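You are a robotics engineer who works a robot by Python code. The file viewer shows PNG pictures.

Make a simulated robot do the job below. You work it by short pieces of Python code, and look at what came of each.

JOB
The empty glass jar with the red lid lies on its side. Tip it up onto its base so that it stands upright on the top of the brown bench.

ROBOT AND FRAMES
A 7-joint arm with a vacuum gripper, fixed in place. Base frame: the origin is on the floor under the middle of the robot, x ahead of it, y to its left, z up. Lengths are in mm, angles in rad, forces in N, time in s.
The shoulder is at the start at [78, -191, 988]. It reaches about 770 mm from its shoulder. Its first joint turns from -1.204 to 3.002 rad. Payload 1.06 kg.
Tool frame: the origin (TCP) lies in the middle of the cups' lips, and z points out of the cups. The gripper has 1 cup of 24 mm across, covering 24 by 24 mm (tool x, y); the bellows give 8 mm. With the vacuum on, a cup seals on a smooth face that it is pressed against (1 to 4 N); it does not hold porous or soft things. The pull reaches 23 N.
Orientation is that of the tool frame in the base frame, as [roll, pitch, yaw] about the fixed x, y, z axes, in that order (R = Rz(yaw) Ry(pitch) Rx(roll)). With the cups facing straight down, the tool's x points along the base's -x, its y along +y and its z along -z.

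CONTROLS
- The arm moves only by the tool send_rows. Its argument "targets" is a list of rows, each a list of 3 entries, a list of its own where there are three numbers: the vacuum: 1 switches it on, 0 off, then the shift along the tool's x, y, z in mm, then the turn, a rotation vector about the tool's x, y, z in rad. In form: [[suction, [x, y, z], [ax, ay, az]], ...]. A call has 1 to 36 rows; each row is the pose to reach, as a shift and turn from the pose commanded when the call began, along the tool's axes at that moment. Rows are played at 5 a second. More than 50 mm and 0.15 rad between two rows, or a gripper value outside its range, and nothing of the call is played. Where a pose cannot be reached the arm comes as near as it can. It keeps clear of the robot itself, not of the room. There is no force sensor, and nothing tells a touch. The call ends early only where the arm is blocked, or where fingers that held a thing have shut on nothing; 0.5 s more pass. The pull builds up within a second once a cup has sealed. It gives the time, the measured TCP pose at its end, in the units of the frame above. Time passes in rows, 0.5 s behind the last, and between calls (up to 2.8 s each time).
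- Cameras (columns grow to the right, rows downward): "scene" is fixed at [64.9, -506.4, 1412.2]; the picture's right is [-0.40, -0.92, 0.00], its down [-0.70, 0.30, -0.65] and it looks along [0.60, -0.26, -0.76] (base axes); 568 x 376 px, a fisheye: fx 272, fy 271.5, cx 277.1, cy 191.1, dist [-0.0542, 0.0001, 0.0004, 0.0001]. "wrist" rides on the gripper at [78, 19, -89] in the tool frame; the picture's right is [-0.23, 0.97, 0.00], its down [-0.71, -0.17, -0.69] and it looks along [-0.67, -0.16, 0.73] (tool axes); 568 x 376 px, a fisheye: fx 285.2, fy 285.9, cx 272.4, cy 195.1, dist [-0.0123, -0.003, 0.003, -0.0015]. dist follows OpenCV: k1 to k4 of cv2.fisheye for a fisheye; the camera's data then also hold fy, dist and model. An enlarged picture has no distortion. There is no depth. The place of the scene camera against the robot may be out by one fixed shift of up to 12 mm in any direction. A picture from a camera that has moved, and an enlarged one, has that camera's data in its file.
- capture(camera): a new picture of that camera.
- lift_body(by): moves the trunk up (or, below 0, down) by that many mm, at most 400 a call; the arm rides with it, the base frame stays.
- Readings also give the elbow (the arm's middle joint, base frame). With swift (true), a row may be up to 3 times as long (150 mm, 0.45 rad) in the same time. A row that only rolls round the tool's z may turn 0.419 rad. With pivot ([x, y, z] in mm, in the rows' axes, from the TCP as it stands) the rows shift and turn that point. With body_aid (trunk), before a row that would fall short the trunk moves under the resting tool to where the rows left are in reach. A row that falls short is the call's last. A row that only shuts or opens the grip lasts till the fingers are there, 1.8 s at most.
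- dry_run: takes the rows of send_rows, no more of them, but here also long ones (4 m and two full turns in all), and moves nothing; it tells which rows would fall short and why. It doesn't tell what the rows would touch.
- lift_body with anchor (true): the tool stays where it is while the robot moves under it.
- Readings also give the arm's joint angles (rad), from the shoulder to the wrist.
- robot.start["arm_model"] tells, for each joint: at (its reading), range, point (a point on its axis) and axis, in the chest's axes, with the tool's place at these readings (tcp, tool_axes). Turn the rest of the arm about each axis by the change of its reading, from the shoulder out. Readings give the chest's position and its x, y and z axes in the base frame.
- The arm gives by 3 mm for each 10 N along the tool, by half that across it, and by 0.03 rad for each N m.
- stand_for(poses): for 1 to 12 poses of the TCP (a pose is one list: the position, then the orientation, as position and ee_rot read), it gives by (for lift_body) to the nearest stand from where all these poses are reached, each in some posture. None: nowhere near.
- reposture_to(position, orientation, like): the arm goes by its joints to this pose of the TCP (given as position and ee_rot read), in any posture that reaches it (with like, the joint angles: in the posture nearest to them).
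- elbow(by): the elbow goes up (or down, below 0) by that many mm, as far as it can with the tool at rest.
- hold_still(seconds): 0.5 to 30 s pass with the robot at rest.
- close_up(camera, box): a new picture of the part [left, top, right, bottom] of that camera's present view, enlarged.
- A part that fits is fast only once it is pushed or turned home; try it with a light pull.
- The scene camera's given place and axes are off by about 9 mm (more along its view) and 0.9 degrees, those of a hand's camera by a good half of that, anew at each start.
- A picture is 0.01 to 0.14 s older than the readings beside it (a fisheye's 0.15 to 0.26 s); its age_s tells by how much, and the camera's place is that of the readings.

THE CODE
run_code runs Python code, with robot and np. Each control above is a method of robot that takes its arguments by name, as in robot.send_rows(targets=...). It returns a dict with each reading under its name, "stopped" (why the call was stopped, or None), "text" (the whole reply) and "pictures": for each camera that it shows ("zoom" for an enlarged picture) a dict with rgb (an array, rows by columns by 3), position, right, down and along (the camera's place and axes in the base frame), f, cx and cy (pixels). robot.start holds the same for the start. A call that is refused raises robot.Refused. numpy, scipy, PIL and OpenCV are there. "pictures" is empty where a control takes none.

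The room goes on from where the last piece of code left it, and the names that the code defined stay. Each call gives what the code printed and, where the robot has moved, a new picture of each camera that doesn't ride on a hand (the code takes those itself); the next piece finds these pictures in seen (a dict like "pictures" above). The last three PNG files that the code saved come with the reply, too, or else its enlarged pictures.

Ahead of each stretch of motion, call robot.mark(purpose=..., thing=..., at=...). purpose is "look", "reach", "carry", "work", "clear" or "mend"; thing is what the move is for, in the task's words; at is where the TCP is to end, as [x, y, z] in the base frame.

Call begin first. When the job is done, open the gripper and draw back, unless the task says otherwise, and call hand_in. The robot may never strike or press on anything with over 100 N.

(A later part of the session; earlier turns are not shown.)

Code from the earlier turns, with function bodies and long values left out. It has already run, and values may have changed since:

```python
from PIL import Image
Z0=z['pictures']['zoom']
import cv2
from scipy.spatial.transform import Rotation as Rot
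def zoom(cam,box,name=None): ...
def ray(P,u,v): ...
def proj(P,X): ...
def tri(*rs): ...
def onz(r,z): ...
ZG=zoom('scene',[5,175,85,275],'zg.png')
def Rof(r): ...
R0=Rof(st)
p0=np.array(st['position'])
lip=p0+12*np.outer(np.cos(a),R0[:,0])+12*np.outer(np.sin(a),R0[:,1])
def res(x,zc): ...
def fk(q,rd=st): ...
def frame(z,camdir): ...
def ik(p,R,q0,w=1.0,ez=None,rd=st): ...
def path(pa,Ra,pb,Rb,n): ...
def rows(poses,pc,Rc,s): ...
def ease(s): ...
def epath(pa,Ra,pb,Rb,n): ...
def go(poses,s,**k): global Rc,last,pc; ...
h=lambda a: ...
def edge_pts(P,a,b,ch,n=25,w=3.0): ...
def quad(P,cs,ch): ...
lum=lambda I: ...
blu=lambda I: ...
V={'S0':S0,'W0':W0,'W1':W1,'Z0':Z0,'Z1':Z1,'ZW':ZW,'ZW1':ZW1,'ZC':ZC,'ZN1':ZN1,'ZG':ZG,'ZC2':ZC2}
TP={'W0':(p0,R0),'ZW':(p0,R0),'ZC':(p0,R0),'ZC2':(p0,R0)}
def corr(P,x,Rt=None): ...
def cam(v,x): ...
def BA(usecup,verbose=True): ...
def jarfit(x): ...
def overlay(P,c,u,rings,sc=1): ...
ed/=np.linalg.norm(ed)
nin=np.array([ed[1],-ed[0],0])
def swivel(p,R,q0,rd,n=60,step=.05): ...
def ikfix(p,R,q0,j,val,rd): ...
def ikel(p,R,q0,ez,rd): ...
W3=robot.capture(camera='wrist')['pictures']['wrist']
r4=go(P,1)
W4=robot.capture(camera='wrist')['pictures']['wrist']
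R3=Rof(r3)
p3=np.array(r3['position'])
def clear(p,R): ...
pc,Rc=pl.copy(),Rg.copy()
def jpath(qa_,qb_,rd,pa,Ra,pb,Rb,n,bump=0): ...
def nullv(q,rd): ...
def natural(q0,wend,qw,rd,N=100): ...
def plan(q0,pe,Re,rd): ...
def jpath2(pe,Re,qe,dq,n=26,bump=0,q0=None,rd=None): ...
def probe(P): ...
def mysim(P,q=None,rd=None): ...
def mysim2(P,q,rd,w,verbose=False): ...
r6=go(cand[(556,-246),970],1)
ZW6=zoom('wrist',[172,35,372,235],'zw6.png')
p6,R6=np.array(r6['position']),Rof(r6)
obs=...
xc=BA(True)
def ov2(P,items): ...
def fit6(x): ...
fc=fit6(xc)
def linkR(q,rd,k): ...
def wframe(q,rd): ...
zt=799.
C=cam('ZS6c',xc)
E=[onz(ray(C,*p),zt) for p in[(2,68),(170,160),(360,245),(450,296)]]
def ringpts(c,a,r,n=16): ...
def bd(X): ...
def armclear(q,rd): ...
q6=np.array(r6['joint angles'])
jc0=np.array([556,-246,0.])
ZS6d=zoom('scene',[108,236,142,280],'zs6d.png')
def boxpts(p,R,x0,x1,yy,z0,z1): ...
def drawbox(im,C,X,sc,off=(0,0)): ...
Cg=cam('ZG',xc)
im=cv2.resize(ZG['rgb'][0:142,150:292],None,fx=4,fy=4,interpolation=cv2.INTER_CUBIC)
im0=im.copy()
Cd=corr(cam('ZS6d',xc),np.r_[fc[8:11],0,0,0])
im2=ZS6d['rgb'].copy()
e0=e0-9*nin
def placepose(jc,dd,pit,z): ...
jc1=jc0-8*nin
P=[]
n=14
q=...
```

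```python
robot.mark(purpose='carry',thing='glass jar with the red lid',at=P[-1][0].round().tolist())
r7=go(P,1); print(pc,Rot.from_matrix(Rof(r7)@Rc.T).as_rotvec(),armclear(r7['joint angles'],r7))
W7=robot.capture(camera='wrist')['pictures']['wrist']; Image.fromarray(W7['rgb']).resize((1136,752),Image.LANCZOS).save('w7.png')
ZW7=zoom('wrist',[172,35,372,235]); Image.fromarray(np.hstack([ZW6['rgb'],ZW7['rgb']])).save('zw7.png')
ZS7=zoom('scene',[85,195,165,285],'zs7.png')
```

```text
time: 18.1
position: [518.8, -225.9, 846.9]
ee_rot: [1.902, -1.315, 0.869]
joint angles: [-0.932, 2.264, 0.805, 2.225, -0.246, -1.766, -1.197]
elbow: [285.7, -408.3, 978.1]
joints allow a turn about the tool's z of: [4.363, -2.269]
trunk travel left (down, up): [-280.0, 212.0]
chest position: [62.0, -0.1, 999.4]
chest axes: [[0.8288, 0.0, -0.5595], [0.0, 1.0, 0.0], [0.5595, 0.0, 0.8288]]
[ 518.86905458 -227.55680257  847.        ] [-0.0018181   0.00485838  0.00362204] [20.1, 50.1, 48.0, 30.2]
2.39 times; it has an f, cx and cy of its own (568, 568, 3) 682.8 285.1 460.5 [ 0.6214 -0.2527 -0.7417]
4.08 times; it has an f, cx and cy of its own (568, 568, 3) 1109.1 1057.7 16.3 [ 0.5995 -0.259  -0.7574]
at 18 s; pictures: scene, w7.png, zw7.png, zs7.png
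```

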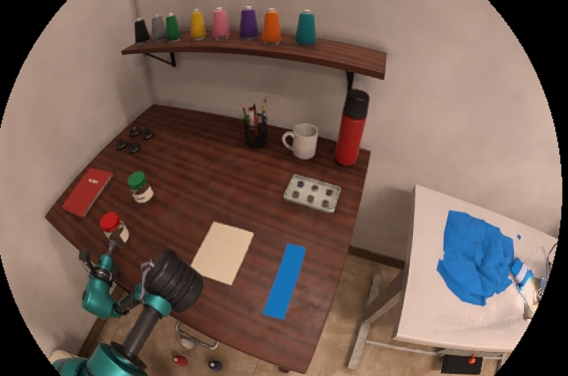

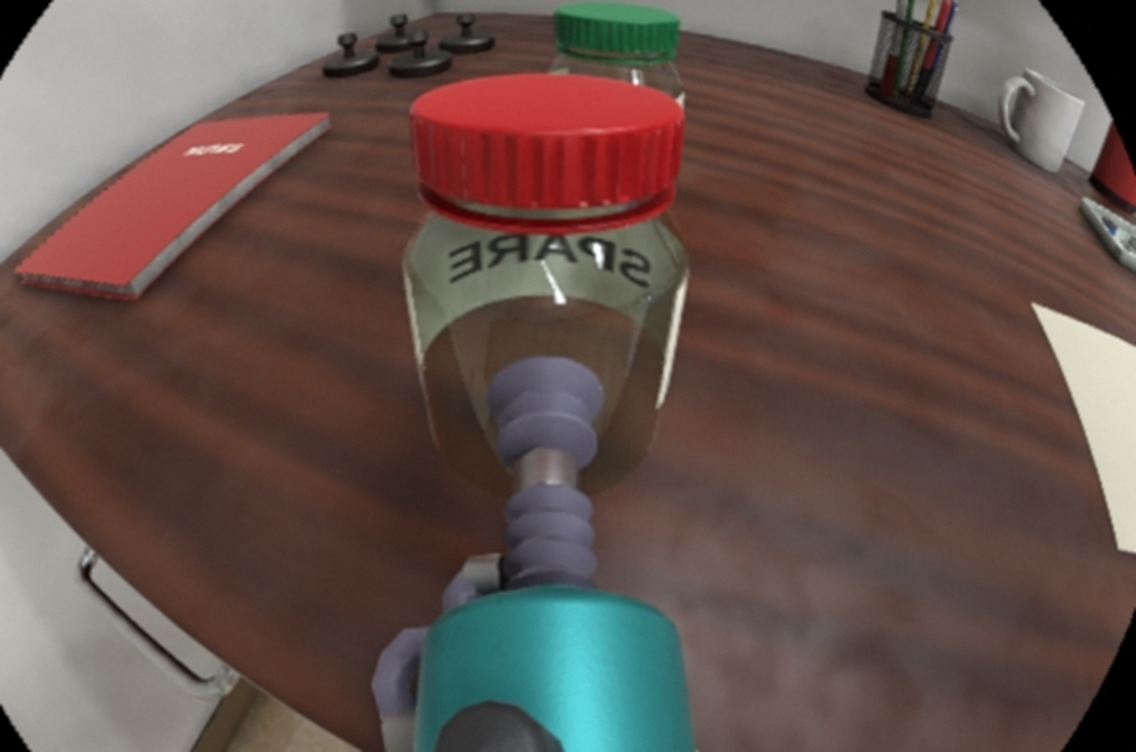

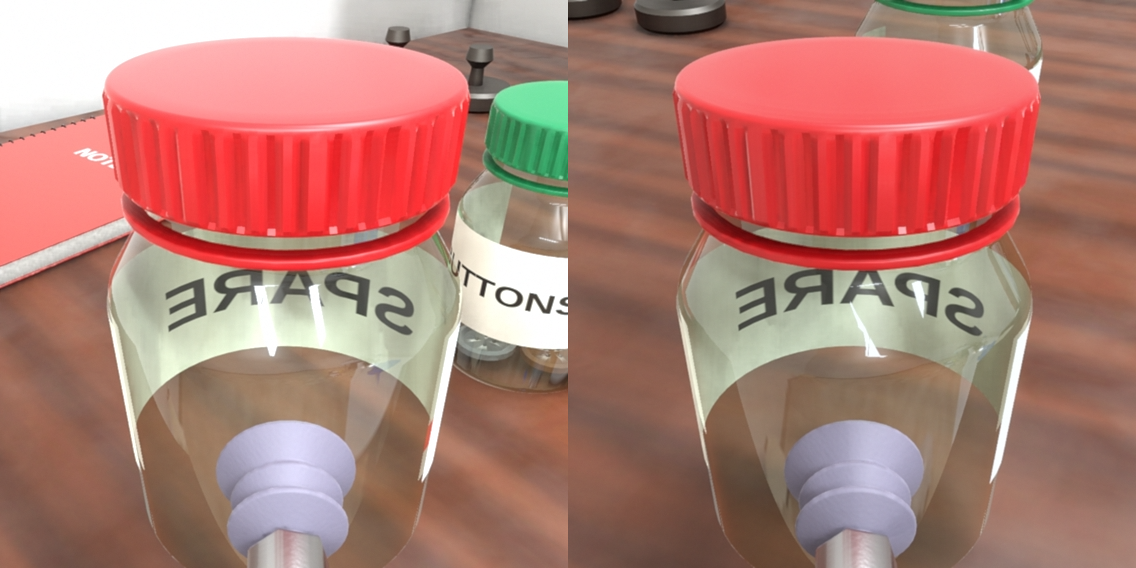

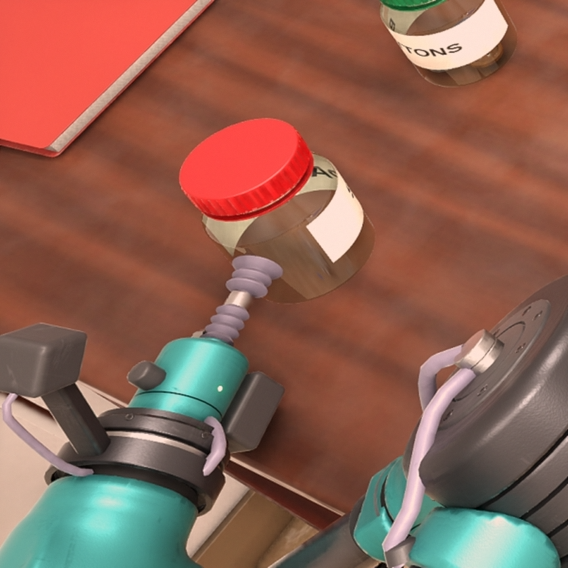

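```python
r8=go(epath(pc,Rc,pc-[0,0,3.5],Rc,3),1); print(pc,Rot.from_matrix(Rof(r8)@Rc.T).as_rotvec())
ZW8=zoom('wrist',[172,35,372,235]); Image.fromarray(np.hstack([ZW7['rgb'],ZW8['rgb']])).save('zw8.png')
ZS8=zoom('scene',[85,195,165,285],'zs8.png')
def lidbox(Z):
    I=Z['rgb'].astype(float); m=((I[...,0]>150)&(I[...,0]>1.75*I[...,1])).astype(np.uint8)
    n,l,s,c=cv2.connectedComponentsWithStats(m); k=1+s[1:,4].argmax(); return s[k],c[k].round(1)
print(lidbox(ZW7),lidbox(ZW8))
```

```text
time: 19.0
position: [517.7, -224.5, 843.8]
ee_rot: [1.895, -1.317, 0.874]
joint angles: [-0.939, 2.265, 0.799, 2.218, -0.253, -1.768, -1.19]
elbow: [285.7, -409.7, 977.2]
joints allow a turn about the tool's z of: [4.189, -2.269]
trunk travel left (down, up): [-280.0, 212.0]
chest position: [61.9, -0.1, 999.5]
chest axes: [[0.8289, 0.0, -0.5594], [0.0, 1.0, 0.0], [0.5594, 0.0, 0.8289]]
[ 518.86905458 -227.55680257  843.5       ] [-0.00142365  0.00222169  0.00184659]
2.39 times; it has an f, cx and cy of its own (568, 568, 3) 682.8 285.1 460.5 [ 0.6223 -0.2523 -0.7411]
4.08 times; it has an f, cx and cy of its own (568, 568, 3) 1109.1 1057.7 16.3 [ 0.5995 -0.259  -0.7574]
(array([  104,    38,   369,   233, 66462], dtype=int32), array([288.9, 143.5])) (array([  105,    39,   368,   232, 66465], dtype=int32), array([289. , 143.7]))
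at 19 s; pictures: scene, zw8.png, zs8.png
```

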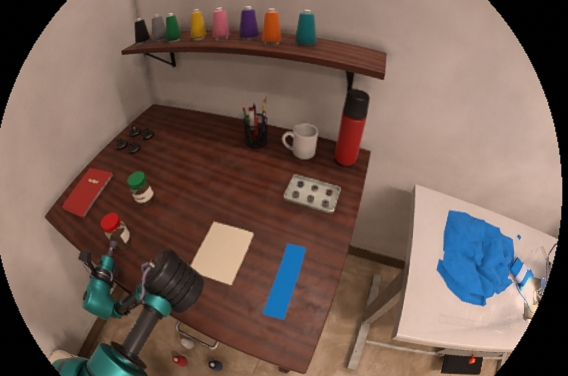

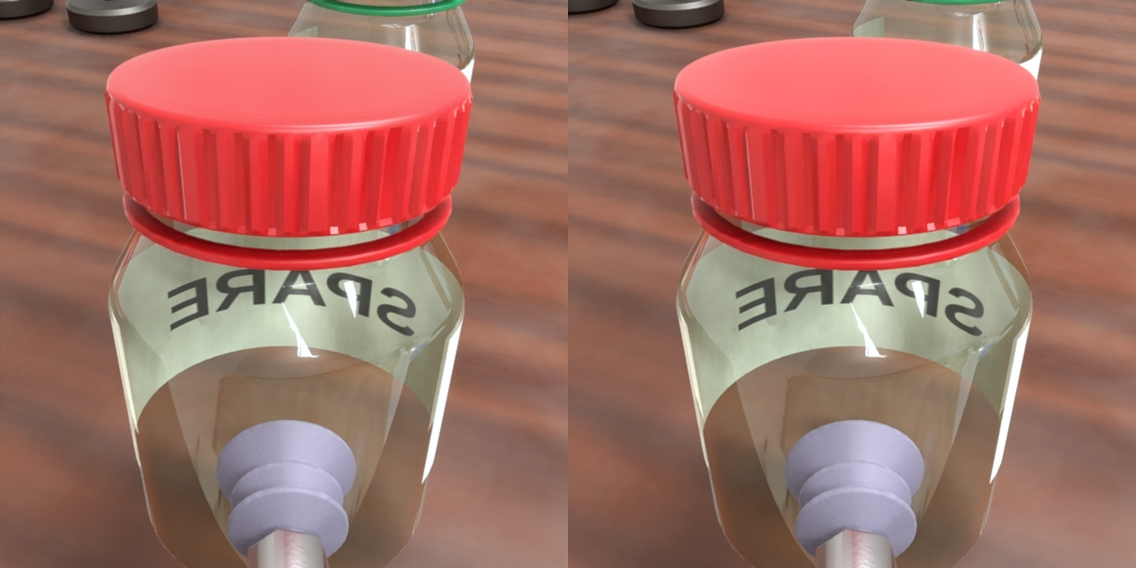

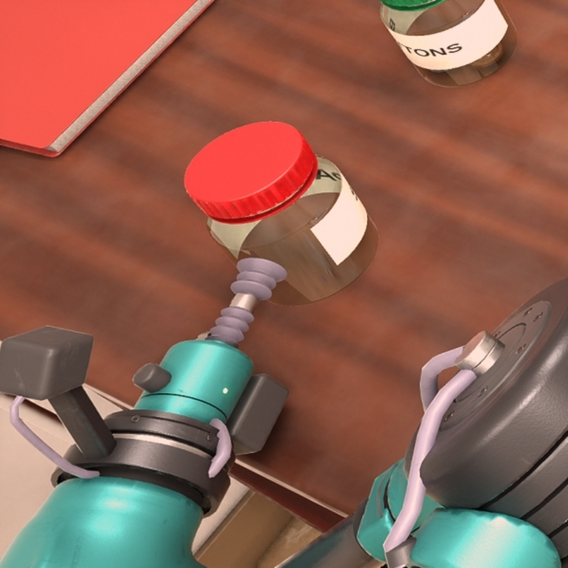

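```python
p8,R8=np.array(r8['position']),Rof(r8)
ZS8b=zoom('scene',[100,236,132,276],'zs8b.png'); V['ZS8b']=ZS8b
V['W7']=W7;TP['W7']=(np.array(r7['position']),Rof(r7))
obs+=[('W7','paperA',h((1031,302)),.5),('W7','paperD',h((1120,550)),.5),('W7','gl',h((617,14)),.8),('W2','paperA',h((113,449)),.5),('W2','paperB',h((12,452)),.6)]
V['W3']=W3;TP['W3']=(p3,R3);V['W4']=W4;TP['W4']=(np.array(r4['position']),Rof(r4))
obs+=[('W3','paperA',h((91,486)),.5),('W4','paperA',h((158,438)),.5),('W4','paperB',h((50,447)),.5),('W4','paperD',h((32,212)),.5)]
xd=BA(False,False)
Cd=corr(cam('ZS8b',xc),np.r_[fc[8:11],0,0,0]); im=ZS8b['rgb'].copy();im2=im.copy()
drawbox(im,Cd,boxpts(p8,R8,-21,-46,10,-51,-90),1);drawbox(im2,Cd,boxpts(p8,R8,-21,-40,15,-56,-92),1)
for I in(im,im2):
    for x in proj(Cd,ringpts(p8,R8[:,2],12,40)): cv2.circle(I,tuple(x.round().astype(int).tolist()),1,(0,255,255),-1)
Image.fromarray(np.hstack([im,im2])).save('ov.png')
```

```text
7.79 times; it has an f, cx and cy of its own (568, 568, 3) 2118.9 1810.4 -338.8 [ 0.5995 -0.259  -0.7574]
cost 39.5 [ -8.701 -16.563   6.229  -0.003  -0.005   0.003   6.963   1.367  -1.286  -0.008   0.001   0.004 802.106] 
sd [3.553 3.602 4.131 0.006 0.006 0.003 1.429 1.034 1.631 0.003 0.001 0.003 1.62 ]
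at 19 s; pictures: zs8b.png, ov.png
```

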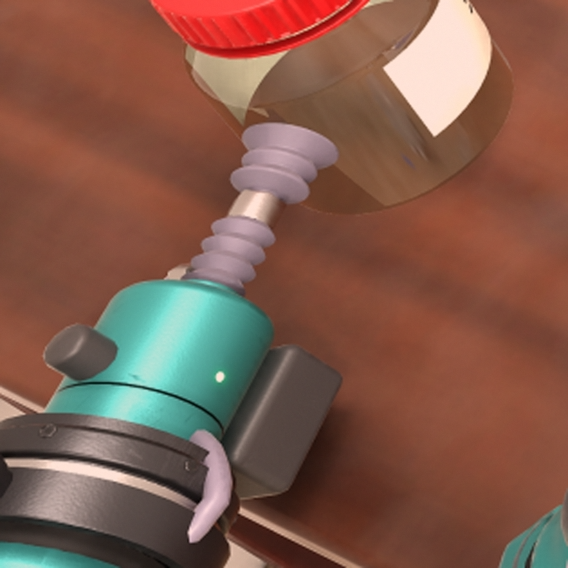

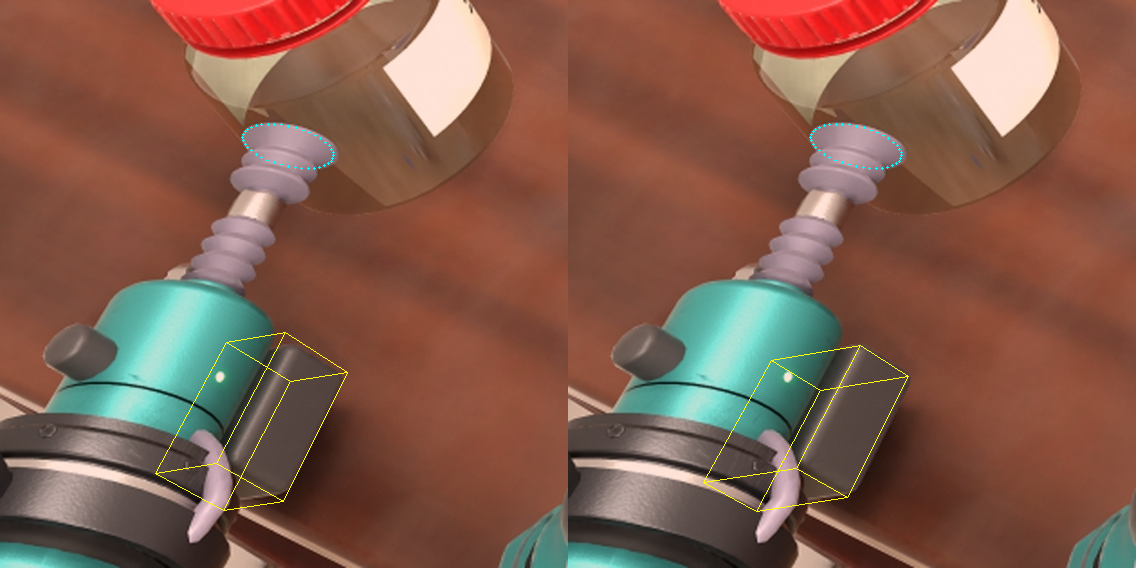

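```python
r9=go(epath(pc,Rc,pc-[0,0,3.5],Rc,3),1); print(pc,Rot.from_matrix(Rof(r9)@Rc.T).as_rotvec())
ZW9=zoom('wrist',[172,35,372,235]); Image.fromarray(np.hstack([ZW8['rgb'],ZW9['rgb']])).save('zw9.png')
ZS9=zoom('scene',[85,195,165,285],'zs9.png')
print(lidbox(ZW8),lidbox(ZW9))
```

```text
time: 19.8
position: [518.8, -224.5, 840.7]
ee_rot: [1.88, -1.319, 0.889]
joint angles: [-0.894, 2.293, 0.73, 2.217, -0.234, -1.777, -1.14]
elbow: [297.5, -403.3, 984.1]
joints allow a turn about the tool's z of: [4.189, -2.269]
trunk travel left (down, up): [-280.0, 212.0]
chest position: [61.8, 0.1, 999.2]
chest axes: [[0.8288, -0.0001, -0.5595], [0.0, 1.0, -0.0002], [0.5595, 0.0001, 0.8288]]
[ 518.86905458 -227.55680257  840.        ] [-0.00227071 -0.00194495  0.00231941]
2.39 times; it has an f, cx and cy of its own (568, 568, 3) 682.8 285.1 460.5 [ 0.6239 -0.2521 -0.7397]
4.08 times; it has an f, cx and cy of its own (568, 568, 3) 1109.1 1057.7 16.3 [ 0.5995 -0.259  -0.7574]
(array([  105,    39,   368,   232, 66465], dtype=int32), array([289. , 143.7])) (array([  105,    28,   376,   244, 71413], dtype=int32), array([293.2, 139.1]))
at 20 s; pictures: scene, zw9.png, zs9.png
```

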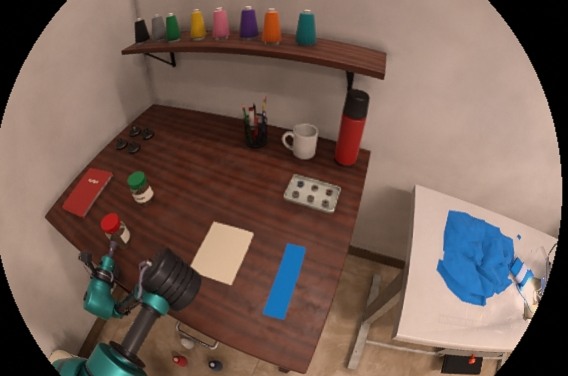

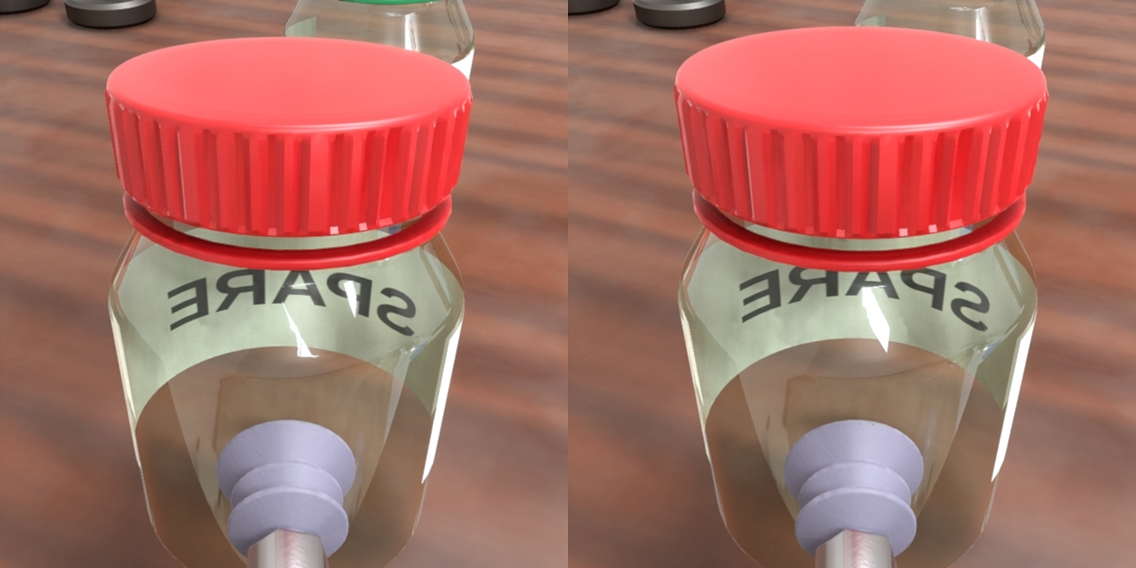

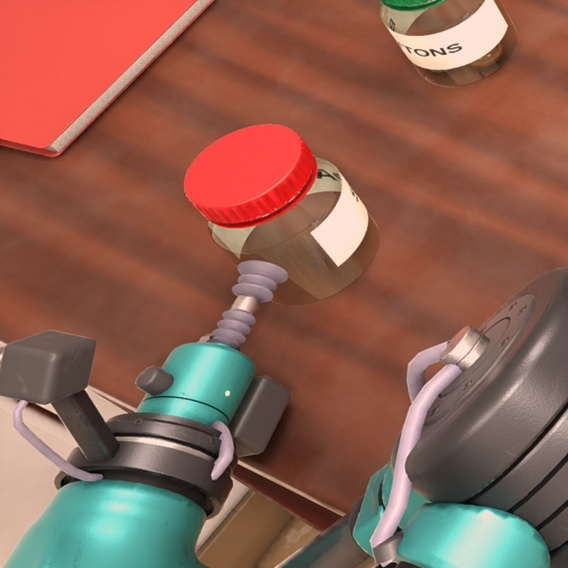

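```python
zd=Rc[:,2].copy(); P=[(pc.copy(),Rc.copy())]*3; n=10
for i in range(1,n+1):
    s=i/n; a=ease(s); b=ease(max(0,(s-.2)/.8))
    P.append((pc-60*a*zd+[0,0,70*b],Rot.from_rotvec([0,0,np.radians(8)*b]).as_matrix()@Rc))
q=np.array(r9['joint angles']);ok=True
for p,R in P[3:]:
    q,e=ik(p,R,q,w=5,rd=r9); cl=armclear(q,r9); ok&=e<1 and min(cl)>8
print(q.round(2),ok)
d=robot.dry_run(targets=rows(P,pc,Rc,0)); print(d['text'])
if ok and 'every row is in reach' in d['text']:
    robot.mark(purpose='clear',thing='glass jar with the red lid',at=P[-1][0].round().tolist())
    r10=go(P,0)
    W10=robot.capture(camera='wrist')['pictures']['wrist']; Image.fromarray(W10['rgb']).resize((1136,752),Image.LANCZOS).save('w10.png')
    Z10=zoom('scene',[80,160,180,250]); Image.fromarray(np.hstack([Z0['rgb'],Z10['rgb']])).save('cmp.png')
```

```text
[-1.13  2.1   1.16  2.49 -0.37 -1.75 -1.54] False
would fall short: row 13 (row 13: joint 1, 4 at its end (1 is at the shoulder); short by 3.0 mm and 0.017 rad; another posture of the arm reaches the last pose; with body_aid the robot looks for a place from which the rows are in reach)
at 20 s; pictures: scene
```

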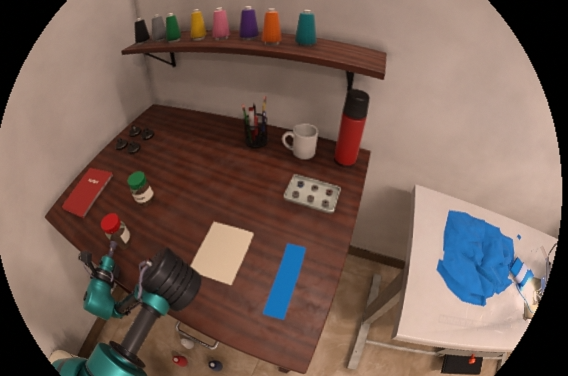

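```python
side=np.cross([0,0,1],zd);side/=np.linalg.norm(side)
best=None
for back,up,pit in((45,100,15),(40,100,15),(40,80,0),(35,100,15)):
    P=[(pc.copy(),Rc.copy())]*3; n=11
    for i in range(1,n+1):
        s=i/n; a=ease(min(1,s/.7)); b=ease(max(0,(s-.15)/.85))
        P.append((pc-back*a*zd+[0,0,up*b],Rot.from_rotvec(side*np.radians(pit)*b).as_matrix()@Rc))
    q=np.array(r9['joint angles']);mc=99;me=0;m4=0
    for p,R in P[3:]:
        q,e=ik(p,R,q,w=5,rd=r9); mc=min(mc,*armclear(q,r9)); me=max(me,e); m4=max(m4,q[3])
    d=robot.dry_run(targets=rows(P,pc,Rc,0)); print(back,up,pit,q.round(2),mc,round(me,1),round(m4,2),d['text'])
    if me<1 and mc>8 and m4<2.48 and 'every row is in reach' in d['text']: best=P;break
if best:
    robot.mark(purpose='clear',thing='glass jar with the red lid',at=best[-1][0].round().tolist())
    r10=go(best,0)
    W10=robot.capture(camera='wrist')['pictures']['wrist']; Image.fromarray(W10['rgb']).resize((1136,752),Image.LANCZOS).save('w10.png')
    Z10=zoom('scene',[80,160,180,250]); Image.fromarray(np.hstack([Z0['rgb'],Z10['rgb']])).save('cmp.png')
```

```text
45 100 15 [-1.13  2.19  1.55  2.49  0.2  -1.92 -1.67] 12.1 13.9 2.49 would fall short: row 12, 13, 14 (row 12: joint 1, 4 at its end (1 is at the shoulder); short by 13.0 mm and 0.035 rad; another posture of the arm reaches the last pose; with body_aid the robot looks for a place from which the rows are in reach)
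40 100 15 [-1.13  2.18  1.55  2.49  0.19 -1.9  -1.67] 12.1 9.8 2.49 would fall short: row 13, 14 (row 13: joint 1, 4 at its end (1 is at the shoulder); short by 9.0 mm and 0.017 rad; another posture of the arm reaches the last pose; with body_aid the robot looks for a place from which the rows are in reach)
40 80 0 [-0.74  2.23  0.82  2.48 -0.11 -1.9  -1.3 ] 12.1 0.0 2.48 every row is in reach
35 100 15 [-1.13  2.17  1.55  2.49  0.19 -1.88 -1.68] 12.0 5.7 2.49 every row is in reach
at 20 s; pictures: scene
```

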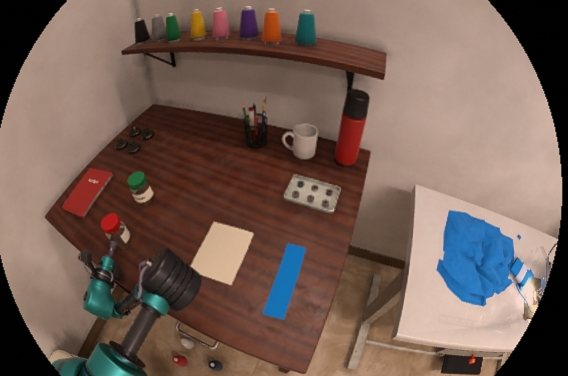

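```python
P=[(pc.copy(),Rc.copy())]*3; n=12
for i in range(1,n+1):
    s=i/n; a=ease(min(1,s/.75)); b=ease(max(0,(s-.2)/.8))
    P.append((pc-55*a*zd+[0,0,100*b]+65*b*side,Rot.from_rotvec([0,0,np.radians(14)*b]).as_matrix()@Rc))
q=np.array(r9['joint angles']);mc=99;me=0;m4=0
for p,R in P[3:]:
    q,e=ik(p,R,q,w=5,rd=r9); mc=min(mc,*armclear(q,r9)); me=max(me,e); m4=max(m4,q[3])
d=robot.dry_run(targets=rows(P,pc,Rc,0)); print(q.round(2),mc,round(me,1),round(m4,2),d['text'])
if me<1 and mc>8 and 'every row is in reach' in d['text']:
    robot.mark(purpose='clear',thing='glass jar with the red lid',at=P[-1][0].round().tolist())
    r10=go(P,0)
    W10=robot.capture(camera='wrist')['pictures']['wrist']; Image.fromarray(W10['rgb']).resize((1136,752),Image.LANCZOS).save('w10.png')
    Z10=zoom('scene',[80,160,180,250]); Image.fromarray(np.hstack([Z0['rgb'],Z10['rgb']])).save('cmp.png')
```

```text
[-0.68  2.32  0.87  2.48 -0.1  -1.73 -1.33] 12.1 0.0 2.48 every row is in reach
time: 23.7
position: [491.9, -144.6, 944.8]
ee_rot: [1.902, -1.317, 1.109]
joint angles: [-0.686, 2.337, 0.873, 2.477, -0.087, -1.745, -1.332]
elbow: [298.7, -395.0, 1034.9]
joints allow a turn about the tool's z of: [4.538, -1.92]
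trunk travel left (down, up): [-280.0, 212.0]
chest position: [61.3, 0.1, 1001.5]
chest axes: [[0.8296, 0.0, -0.5584], [0.0, 1.0, 0.0001], [0.5584, -0.0001, 0.8296]]
3.63 times; it has an f, cx and cy of its own (568, 568, 3) 987.0 939.3 216.1 [ 0.5995 -0.259  -0.7574]
at 24 s; pictures: scene, w10.png, cmp.png
```

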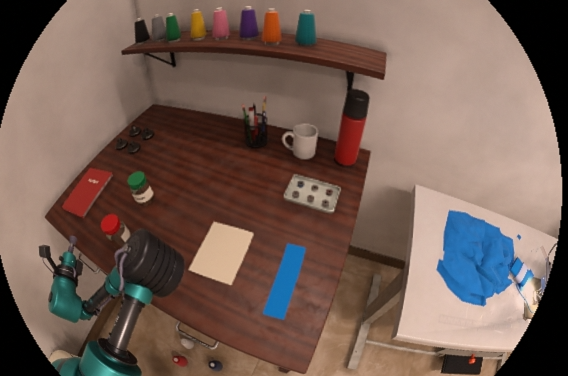

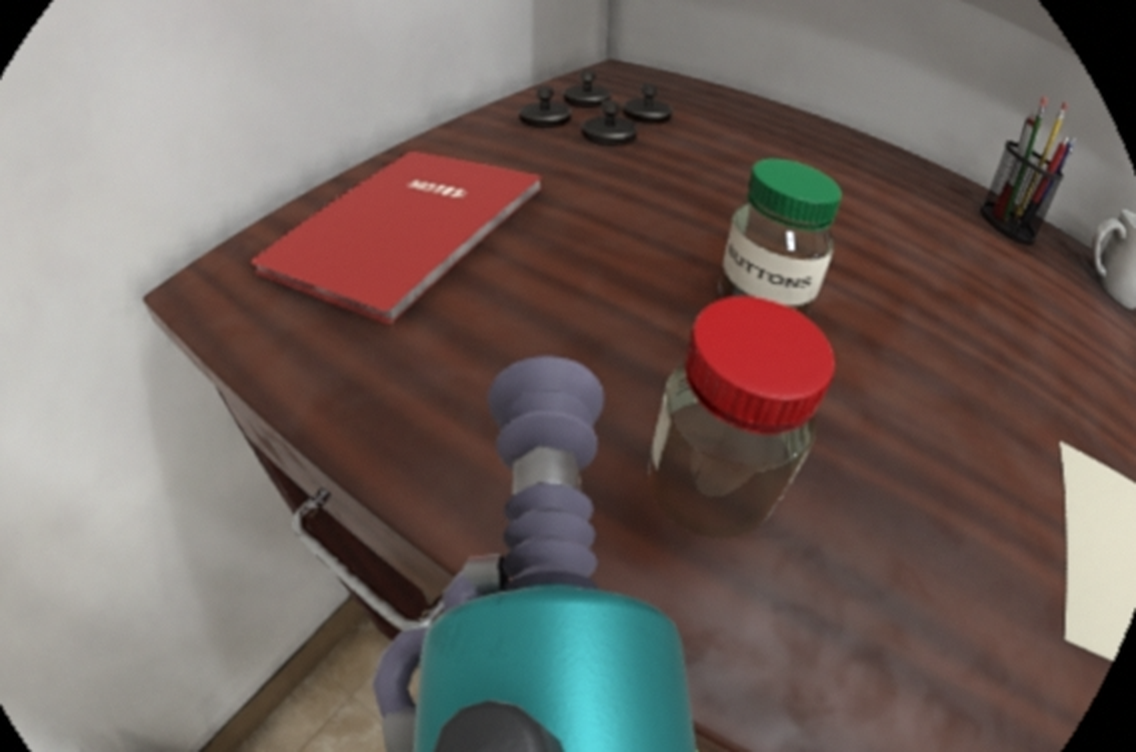

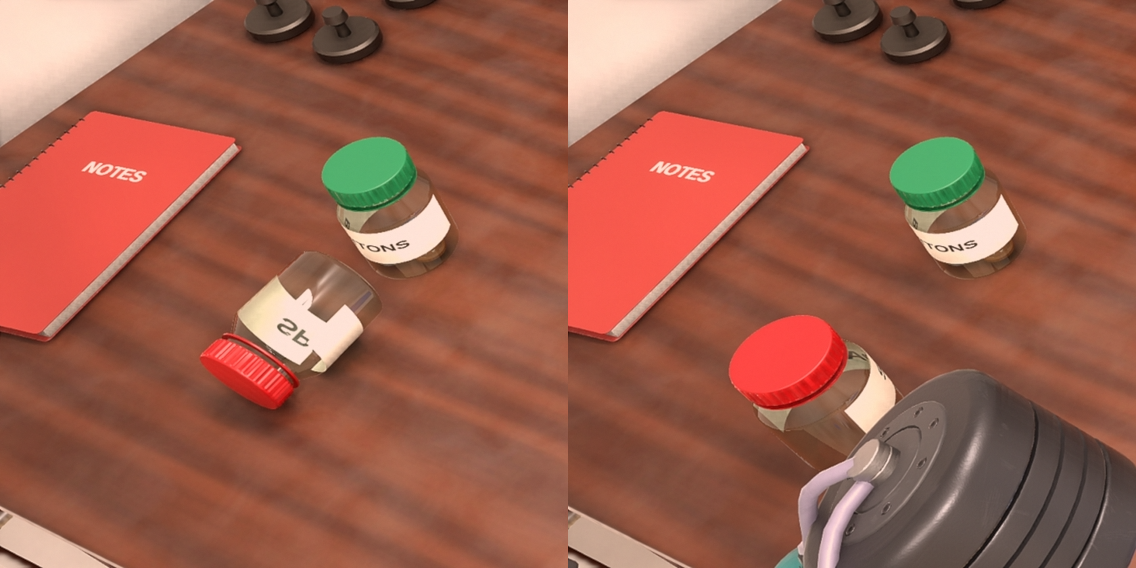

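Request:
hand_in()

```text
Handed in.
```

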